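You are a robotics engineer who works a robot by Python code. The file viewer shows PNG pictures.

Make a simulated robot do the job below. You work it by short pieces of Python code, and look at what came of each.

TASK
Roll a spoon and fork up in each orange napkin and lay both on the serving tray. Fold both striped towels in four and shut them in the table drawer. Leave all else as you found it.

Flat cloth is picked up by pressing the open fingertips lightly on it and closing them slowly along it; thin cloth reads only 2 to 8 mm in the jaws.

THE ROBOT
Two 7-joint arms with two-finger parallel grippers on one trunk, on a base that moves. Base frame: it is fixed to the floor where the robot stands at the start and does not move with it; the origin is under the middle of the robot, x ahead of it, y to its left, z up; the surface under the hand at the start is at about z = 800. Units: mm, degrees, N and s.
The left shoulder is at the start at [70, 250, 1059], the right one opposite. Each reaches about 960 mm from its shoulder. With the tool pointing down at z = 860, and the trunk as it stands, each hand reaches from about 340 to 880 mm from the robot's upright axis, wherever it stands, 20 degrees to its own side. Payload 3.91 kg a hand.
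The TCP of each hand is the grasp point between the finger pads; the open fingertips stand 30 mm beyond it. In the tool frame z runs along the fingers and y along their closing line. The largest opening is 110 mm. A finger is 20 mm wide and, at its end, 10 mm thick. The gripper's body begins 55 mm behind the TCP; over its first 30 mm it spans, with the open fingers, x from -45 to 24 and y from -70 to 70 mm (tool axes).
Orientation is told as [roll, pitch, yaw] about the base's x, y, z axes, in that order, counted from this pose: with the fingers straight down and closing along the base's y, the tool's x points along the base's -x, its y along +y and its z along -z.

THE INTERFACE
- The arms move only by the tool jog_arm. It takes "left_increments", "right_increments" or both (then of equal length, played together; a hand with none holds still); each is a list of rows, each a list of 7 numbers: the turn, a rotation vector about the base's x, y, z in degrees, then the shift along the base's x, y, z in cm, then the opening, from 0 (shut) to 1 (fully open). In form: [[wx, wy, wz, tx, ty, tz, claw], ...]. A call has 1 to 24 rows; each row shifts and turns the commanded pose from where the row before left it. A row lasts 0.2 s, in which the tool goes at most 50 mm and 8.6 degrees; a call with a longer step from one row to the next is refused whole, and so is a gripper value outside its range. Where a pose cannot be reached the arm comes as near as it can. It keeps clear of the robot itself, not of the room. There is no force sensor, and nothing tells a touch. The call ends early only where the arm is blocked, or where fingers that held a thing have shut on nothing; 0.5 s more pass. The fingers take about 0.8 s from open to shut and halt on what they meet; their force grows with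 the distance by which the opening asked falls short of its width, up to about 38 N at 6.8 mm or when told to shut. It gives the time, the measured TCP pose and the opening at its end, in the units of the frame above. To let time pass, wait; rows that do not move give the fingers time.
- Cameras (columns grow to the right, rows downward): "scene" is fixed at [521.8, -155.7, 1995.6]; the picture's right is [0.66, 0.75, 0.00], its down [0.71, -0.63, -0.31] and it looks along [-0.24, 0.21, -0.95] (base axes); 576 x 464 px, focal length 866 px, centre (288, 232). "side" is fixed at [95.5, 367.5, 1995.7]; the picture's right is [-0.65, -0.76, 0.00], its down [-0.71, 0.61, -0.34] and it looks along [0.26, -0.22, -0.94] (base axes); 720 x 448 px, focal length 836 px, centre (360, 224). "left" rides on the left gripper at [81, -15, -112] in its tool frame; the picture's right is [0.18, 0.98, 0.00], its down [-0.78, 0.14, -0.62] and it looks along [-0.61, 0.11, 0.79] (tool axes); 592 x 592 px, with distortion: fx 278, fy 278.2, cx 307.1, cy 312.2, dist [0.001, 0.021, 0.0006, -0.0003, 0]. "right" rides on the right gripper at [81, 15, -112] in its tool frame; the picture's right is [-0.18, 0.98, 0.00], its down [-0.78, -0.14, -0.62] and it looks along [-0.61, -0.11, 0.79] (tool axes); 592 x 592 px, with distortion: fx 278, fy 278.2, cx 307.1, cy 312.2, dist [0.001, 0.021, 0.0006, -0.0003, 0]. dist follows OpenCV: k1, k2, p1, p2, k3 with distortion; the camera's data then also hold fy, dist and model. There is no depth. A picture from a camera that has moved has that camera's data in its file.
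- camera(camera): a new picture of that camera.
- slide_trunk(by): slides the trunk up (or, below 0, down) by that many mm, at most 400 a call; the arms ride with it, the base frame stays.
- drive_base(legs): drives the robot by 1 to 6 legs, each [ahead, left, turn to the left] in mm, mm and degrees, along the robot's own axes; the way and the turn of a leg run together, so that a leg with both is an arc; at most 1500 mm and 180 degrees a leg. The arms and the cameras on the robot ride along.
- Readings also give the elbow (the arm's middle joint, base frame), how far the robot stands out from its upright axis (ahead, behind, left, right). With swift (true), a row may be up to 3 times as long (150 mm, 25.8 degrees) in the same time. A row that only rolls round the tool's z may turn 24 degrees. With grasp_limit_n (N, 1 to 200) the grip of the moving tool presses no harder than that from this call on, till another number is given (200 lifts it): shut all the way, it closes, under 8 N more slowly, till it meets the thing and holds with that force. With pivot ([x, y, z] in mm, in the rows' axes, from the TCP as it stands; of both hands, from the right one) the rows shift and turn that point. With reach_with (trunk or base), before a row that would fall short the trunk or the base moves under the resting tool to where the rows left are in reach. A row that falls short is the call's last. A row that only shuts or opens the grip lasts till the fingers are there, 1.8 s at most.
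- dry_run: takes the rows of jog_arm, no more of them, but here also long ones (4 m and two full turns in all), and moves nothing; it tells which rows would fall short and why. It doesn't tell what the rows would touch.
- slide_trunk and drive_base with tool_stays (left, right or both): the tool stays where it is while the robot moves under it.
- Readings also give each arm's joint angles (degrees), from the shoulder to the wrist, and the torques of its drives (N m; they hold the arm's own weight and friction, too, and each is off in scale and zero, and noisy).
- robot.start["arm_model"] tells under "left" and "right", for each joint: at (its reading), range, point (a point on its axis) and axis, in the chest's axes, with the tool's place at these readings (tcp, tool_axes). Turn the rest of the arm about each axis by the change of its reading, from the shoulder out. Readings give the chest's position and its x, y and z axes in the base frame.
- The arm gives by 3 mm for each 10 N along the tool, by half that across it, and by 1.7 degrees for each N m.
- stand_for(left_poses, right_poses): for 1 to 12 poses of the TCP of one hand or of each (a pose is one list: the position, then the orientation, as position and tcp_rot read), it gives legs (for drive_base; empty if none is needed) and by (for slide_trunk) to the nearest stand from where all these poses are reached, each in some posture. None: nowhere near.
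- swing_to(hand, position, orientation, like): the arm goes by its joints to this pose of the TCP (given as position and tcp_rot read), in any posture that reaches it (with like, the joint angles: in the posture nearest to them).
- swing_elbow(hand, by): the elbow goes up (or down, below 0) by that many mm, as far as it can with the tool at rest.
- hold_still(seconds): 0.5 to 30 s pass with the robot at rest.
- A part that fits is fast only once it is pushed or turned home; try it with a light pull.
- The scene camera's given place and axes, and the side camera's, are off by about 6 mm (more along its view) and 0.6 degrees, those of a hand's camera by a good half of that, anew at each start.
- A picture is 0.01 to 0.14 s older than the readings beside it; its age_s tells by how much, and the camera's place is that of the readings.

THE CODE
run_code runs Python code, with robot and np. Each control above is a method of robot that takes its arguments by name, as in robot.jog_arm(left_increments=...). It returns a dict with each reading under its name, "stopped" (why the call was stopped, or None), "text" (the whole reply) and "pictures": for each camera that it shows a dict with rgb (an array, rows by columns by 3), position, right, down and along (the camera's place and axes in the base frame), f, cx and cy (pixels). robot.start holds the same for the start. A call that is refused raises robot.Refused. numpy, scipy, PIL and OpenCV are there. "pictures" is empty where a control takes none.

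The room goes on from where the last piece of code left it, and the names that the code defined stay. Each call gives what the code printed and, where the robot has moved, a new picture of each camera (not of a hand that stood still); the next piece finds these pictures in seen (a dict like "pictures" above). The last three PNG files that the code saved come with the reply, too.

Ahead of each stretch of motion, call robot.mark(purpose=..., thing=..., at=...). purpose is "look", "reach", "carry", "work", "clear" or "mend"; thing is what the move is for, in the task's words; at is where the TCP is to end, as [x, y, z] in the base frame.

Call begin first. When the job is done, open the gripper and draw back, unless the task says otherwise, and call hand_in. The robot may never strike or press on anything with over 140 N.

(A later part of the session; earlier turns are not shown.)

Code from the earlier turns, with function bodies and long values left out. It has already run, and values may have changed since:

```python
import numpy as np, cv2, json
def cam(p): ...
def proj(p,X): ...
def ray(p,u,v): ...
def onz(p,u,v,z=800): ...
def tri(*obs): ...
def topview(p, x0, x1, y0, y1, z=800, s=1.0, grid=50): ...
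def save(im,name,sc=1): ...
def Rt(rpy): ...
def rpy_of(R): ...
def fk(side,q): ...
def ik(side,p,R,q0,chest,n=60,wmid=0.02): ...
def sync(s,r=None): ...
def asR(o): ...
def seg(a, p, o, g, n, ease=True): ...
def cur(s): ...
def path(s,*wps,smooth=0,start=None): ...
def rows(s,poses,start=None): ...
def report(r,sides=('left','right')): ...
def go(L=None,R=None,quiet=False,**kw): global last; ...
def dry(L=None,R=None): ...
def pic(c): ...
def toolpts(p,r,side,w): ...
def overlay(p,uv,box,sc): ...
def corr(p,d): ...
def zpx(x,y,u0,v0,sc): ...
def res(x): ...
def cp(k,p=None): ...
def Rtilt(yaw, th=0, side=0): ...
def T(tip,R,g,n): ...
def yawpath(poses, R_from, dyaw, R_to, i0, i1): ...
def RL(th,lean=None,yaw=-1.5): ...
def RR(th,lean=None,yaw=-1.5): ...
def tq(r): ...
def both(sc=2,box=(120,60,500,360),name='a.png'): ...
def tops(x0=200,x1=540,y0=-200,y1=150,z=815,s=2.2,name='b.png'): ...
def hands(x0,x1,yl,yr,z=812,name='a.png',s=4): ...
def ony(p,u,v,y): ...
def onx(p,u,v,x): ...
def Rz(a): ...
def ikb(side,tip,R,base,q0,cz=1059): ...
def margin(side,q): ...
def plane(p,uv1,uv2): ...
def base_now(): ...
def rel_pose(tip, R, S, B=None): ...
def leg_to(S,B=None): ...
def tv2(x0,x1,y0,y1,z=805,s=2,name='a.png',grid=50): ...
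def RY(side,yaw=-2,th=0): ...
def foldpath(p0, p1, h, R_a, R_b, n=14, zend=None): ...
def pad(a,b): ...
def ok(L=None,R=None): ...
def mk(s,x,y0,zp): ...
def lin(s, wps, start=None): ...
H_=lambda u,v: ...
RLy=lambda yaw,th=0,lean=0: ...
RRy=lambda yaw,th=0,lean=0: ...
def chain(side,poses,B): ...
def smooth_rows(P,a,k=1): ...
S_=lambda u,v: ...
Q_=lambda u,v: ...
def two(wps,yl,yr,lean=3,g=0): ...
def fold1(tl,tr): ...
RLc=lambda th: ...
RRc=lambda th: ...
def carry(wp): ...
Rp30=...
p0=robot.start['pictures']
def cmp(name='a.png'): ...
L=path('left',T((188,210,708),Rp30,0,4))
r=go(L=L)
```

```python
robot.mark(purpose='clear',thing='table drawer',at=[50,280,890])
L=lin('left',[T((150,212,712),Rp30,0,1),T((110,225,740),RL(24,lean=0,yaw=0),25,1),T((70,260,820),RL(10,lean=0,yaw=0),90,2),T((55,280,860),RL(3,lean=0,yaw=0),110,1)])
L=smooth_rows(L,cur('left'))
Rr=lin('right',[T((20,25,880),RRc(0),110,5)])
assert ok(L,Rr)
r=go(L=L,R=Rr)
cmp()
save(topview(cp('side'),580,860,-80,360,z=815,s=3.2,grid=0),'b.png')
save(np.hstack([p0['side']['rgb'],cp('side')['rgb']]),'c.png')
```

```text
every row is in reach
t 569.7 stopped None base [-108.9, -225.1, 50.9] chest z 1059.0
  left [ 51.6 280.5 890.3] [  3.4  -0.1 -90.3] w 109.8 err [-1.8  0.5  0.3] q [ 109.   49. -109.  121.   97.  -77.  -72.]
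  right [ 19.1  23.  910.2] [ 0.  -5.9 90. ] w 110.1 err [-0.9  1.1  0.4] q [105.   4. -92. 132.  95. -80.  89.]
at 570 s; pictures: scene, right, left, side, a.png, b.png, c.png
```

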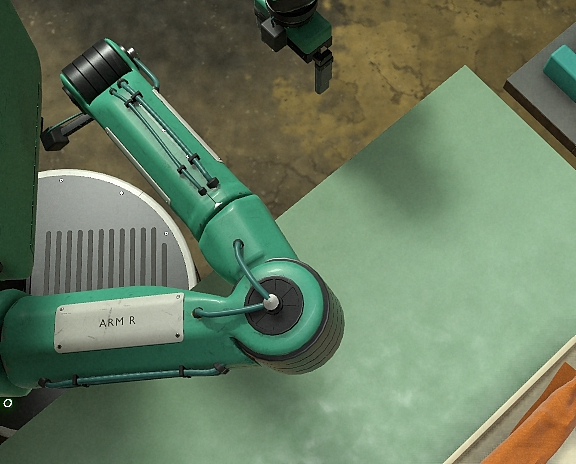

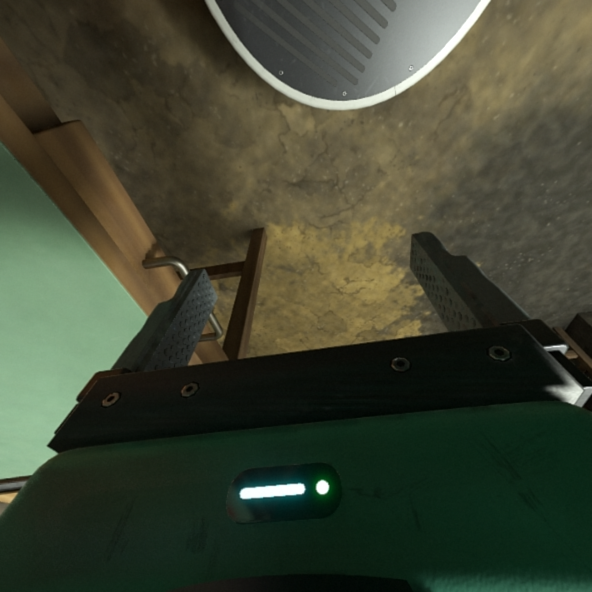

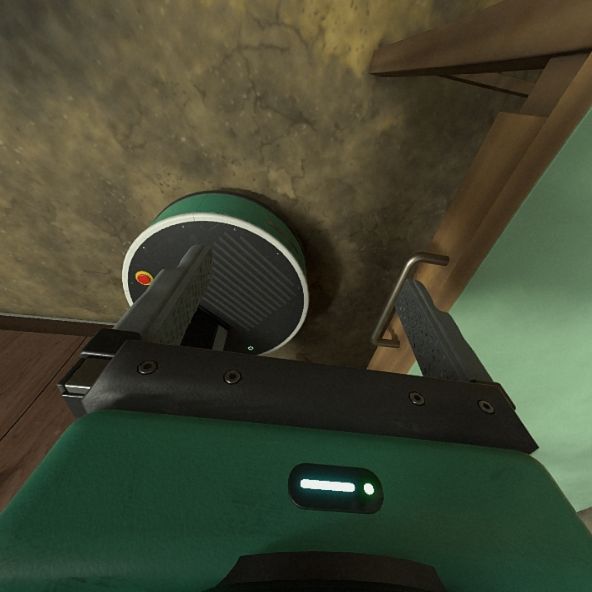

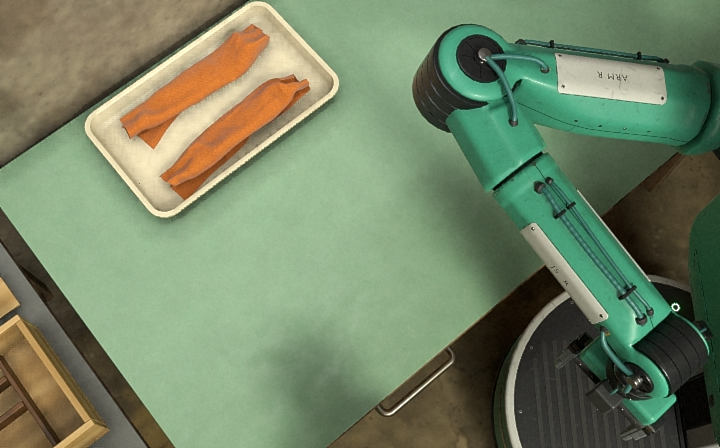

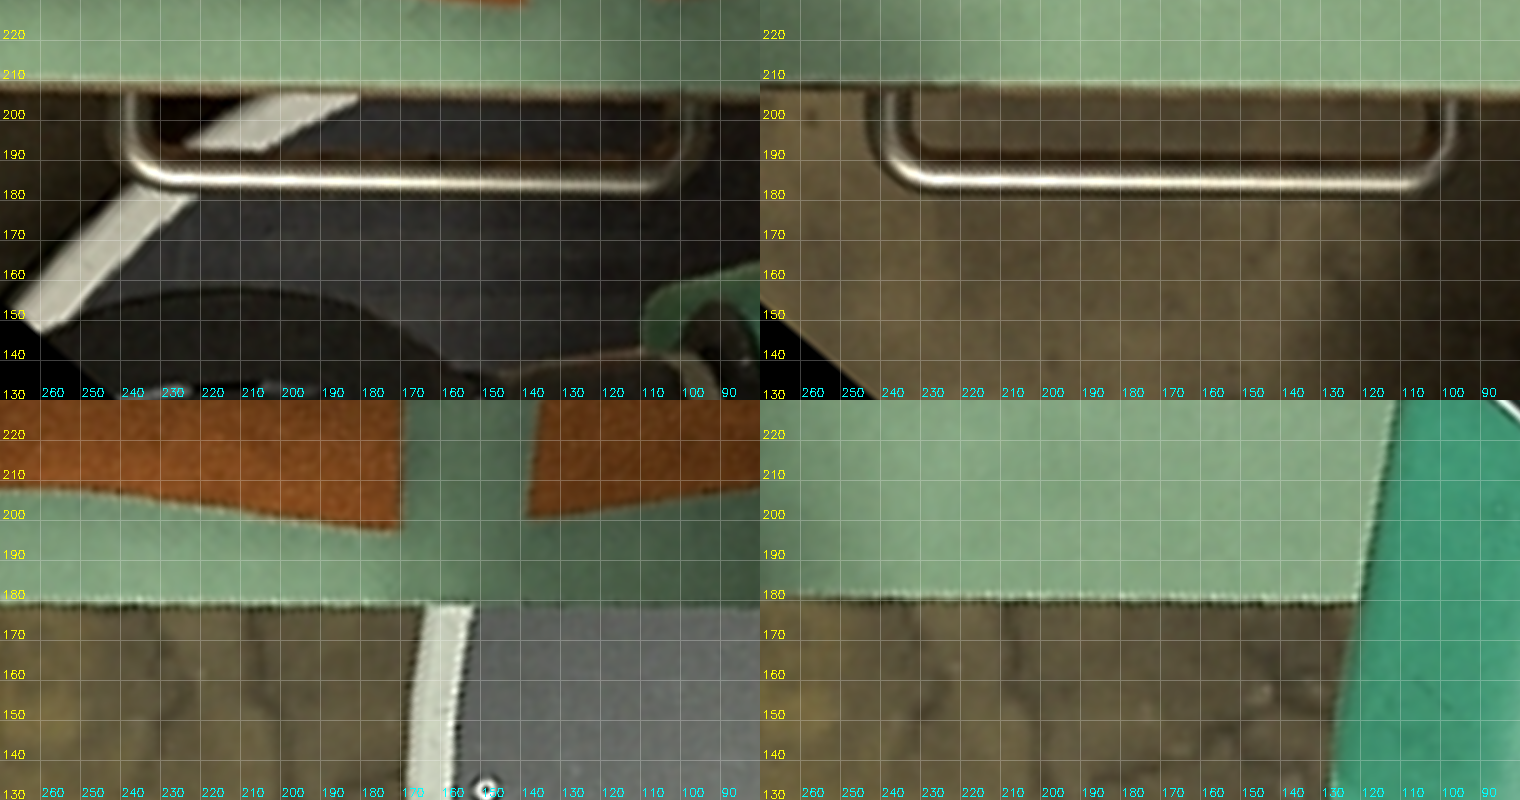

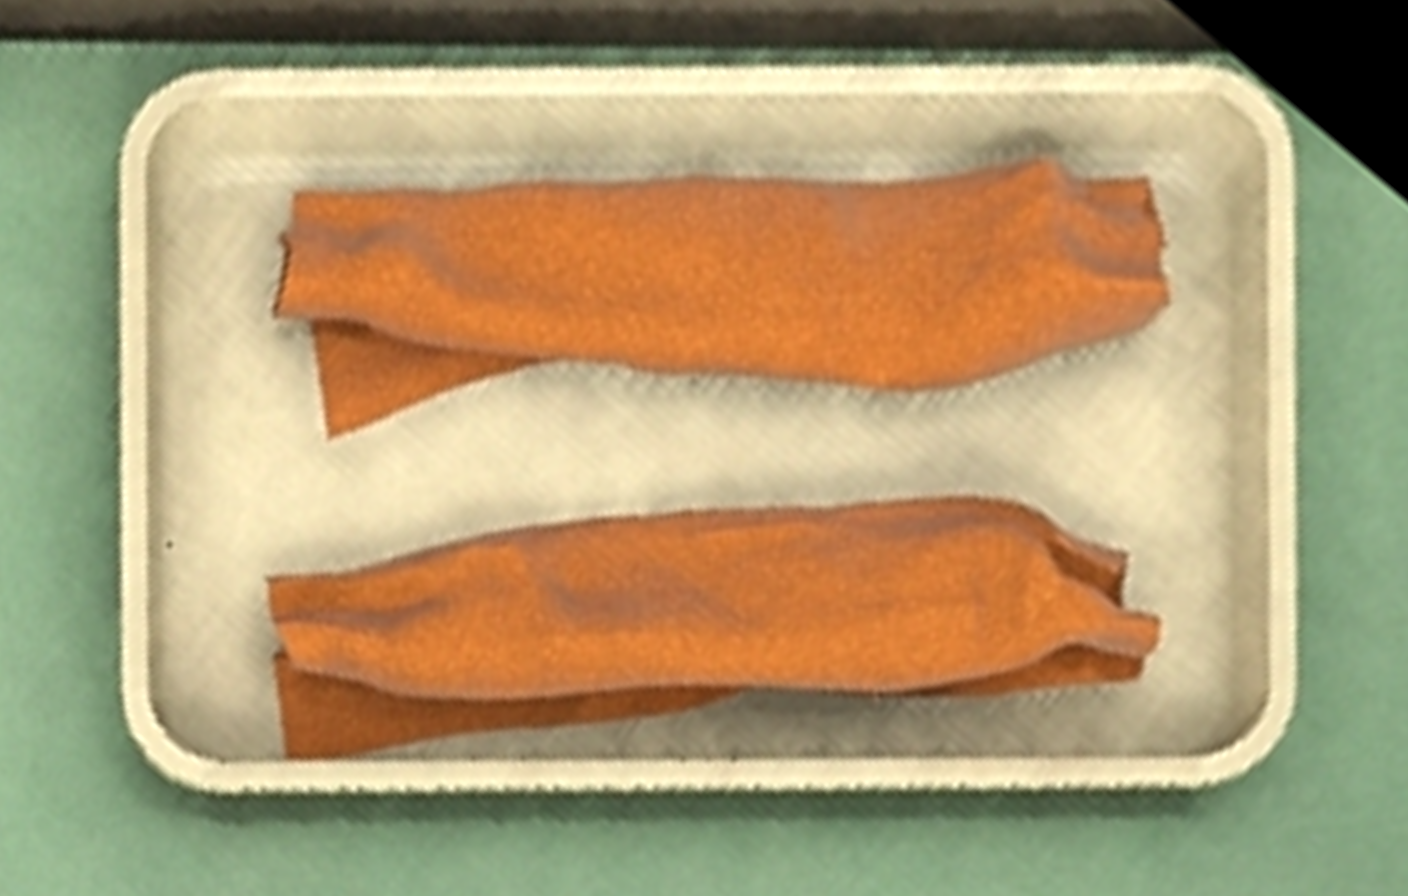

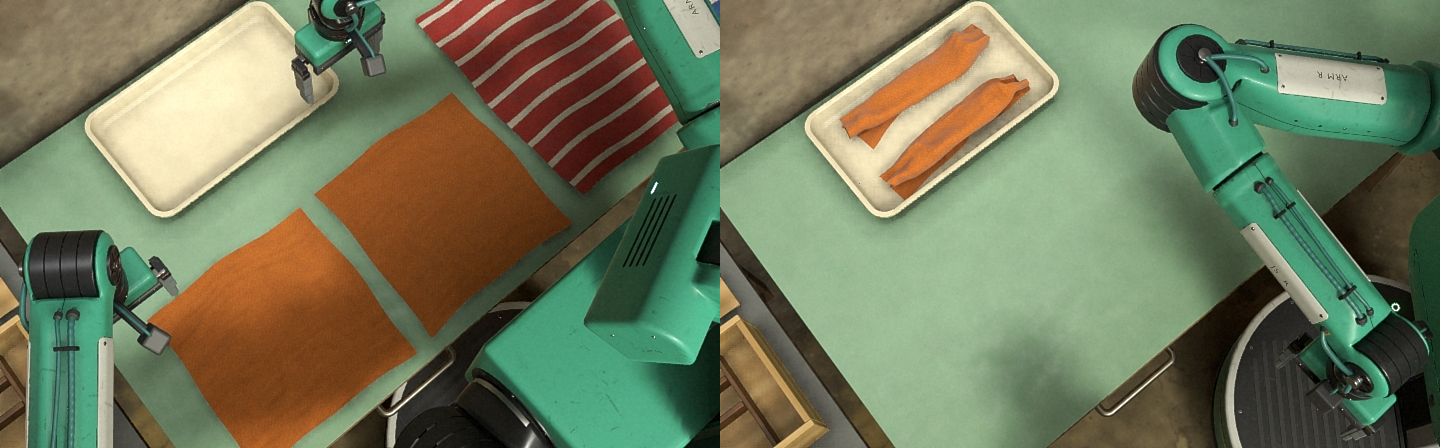

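Request:
hand_in()

```text
Handed in.
```

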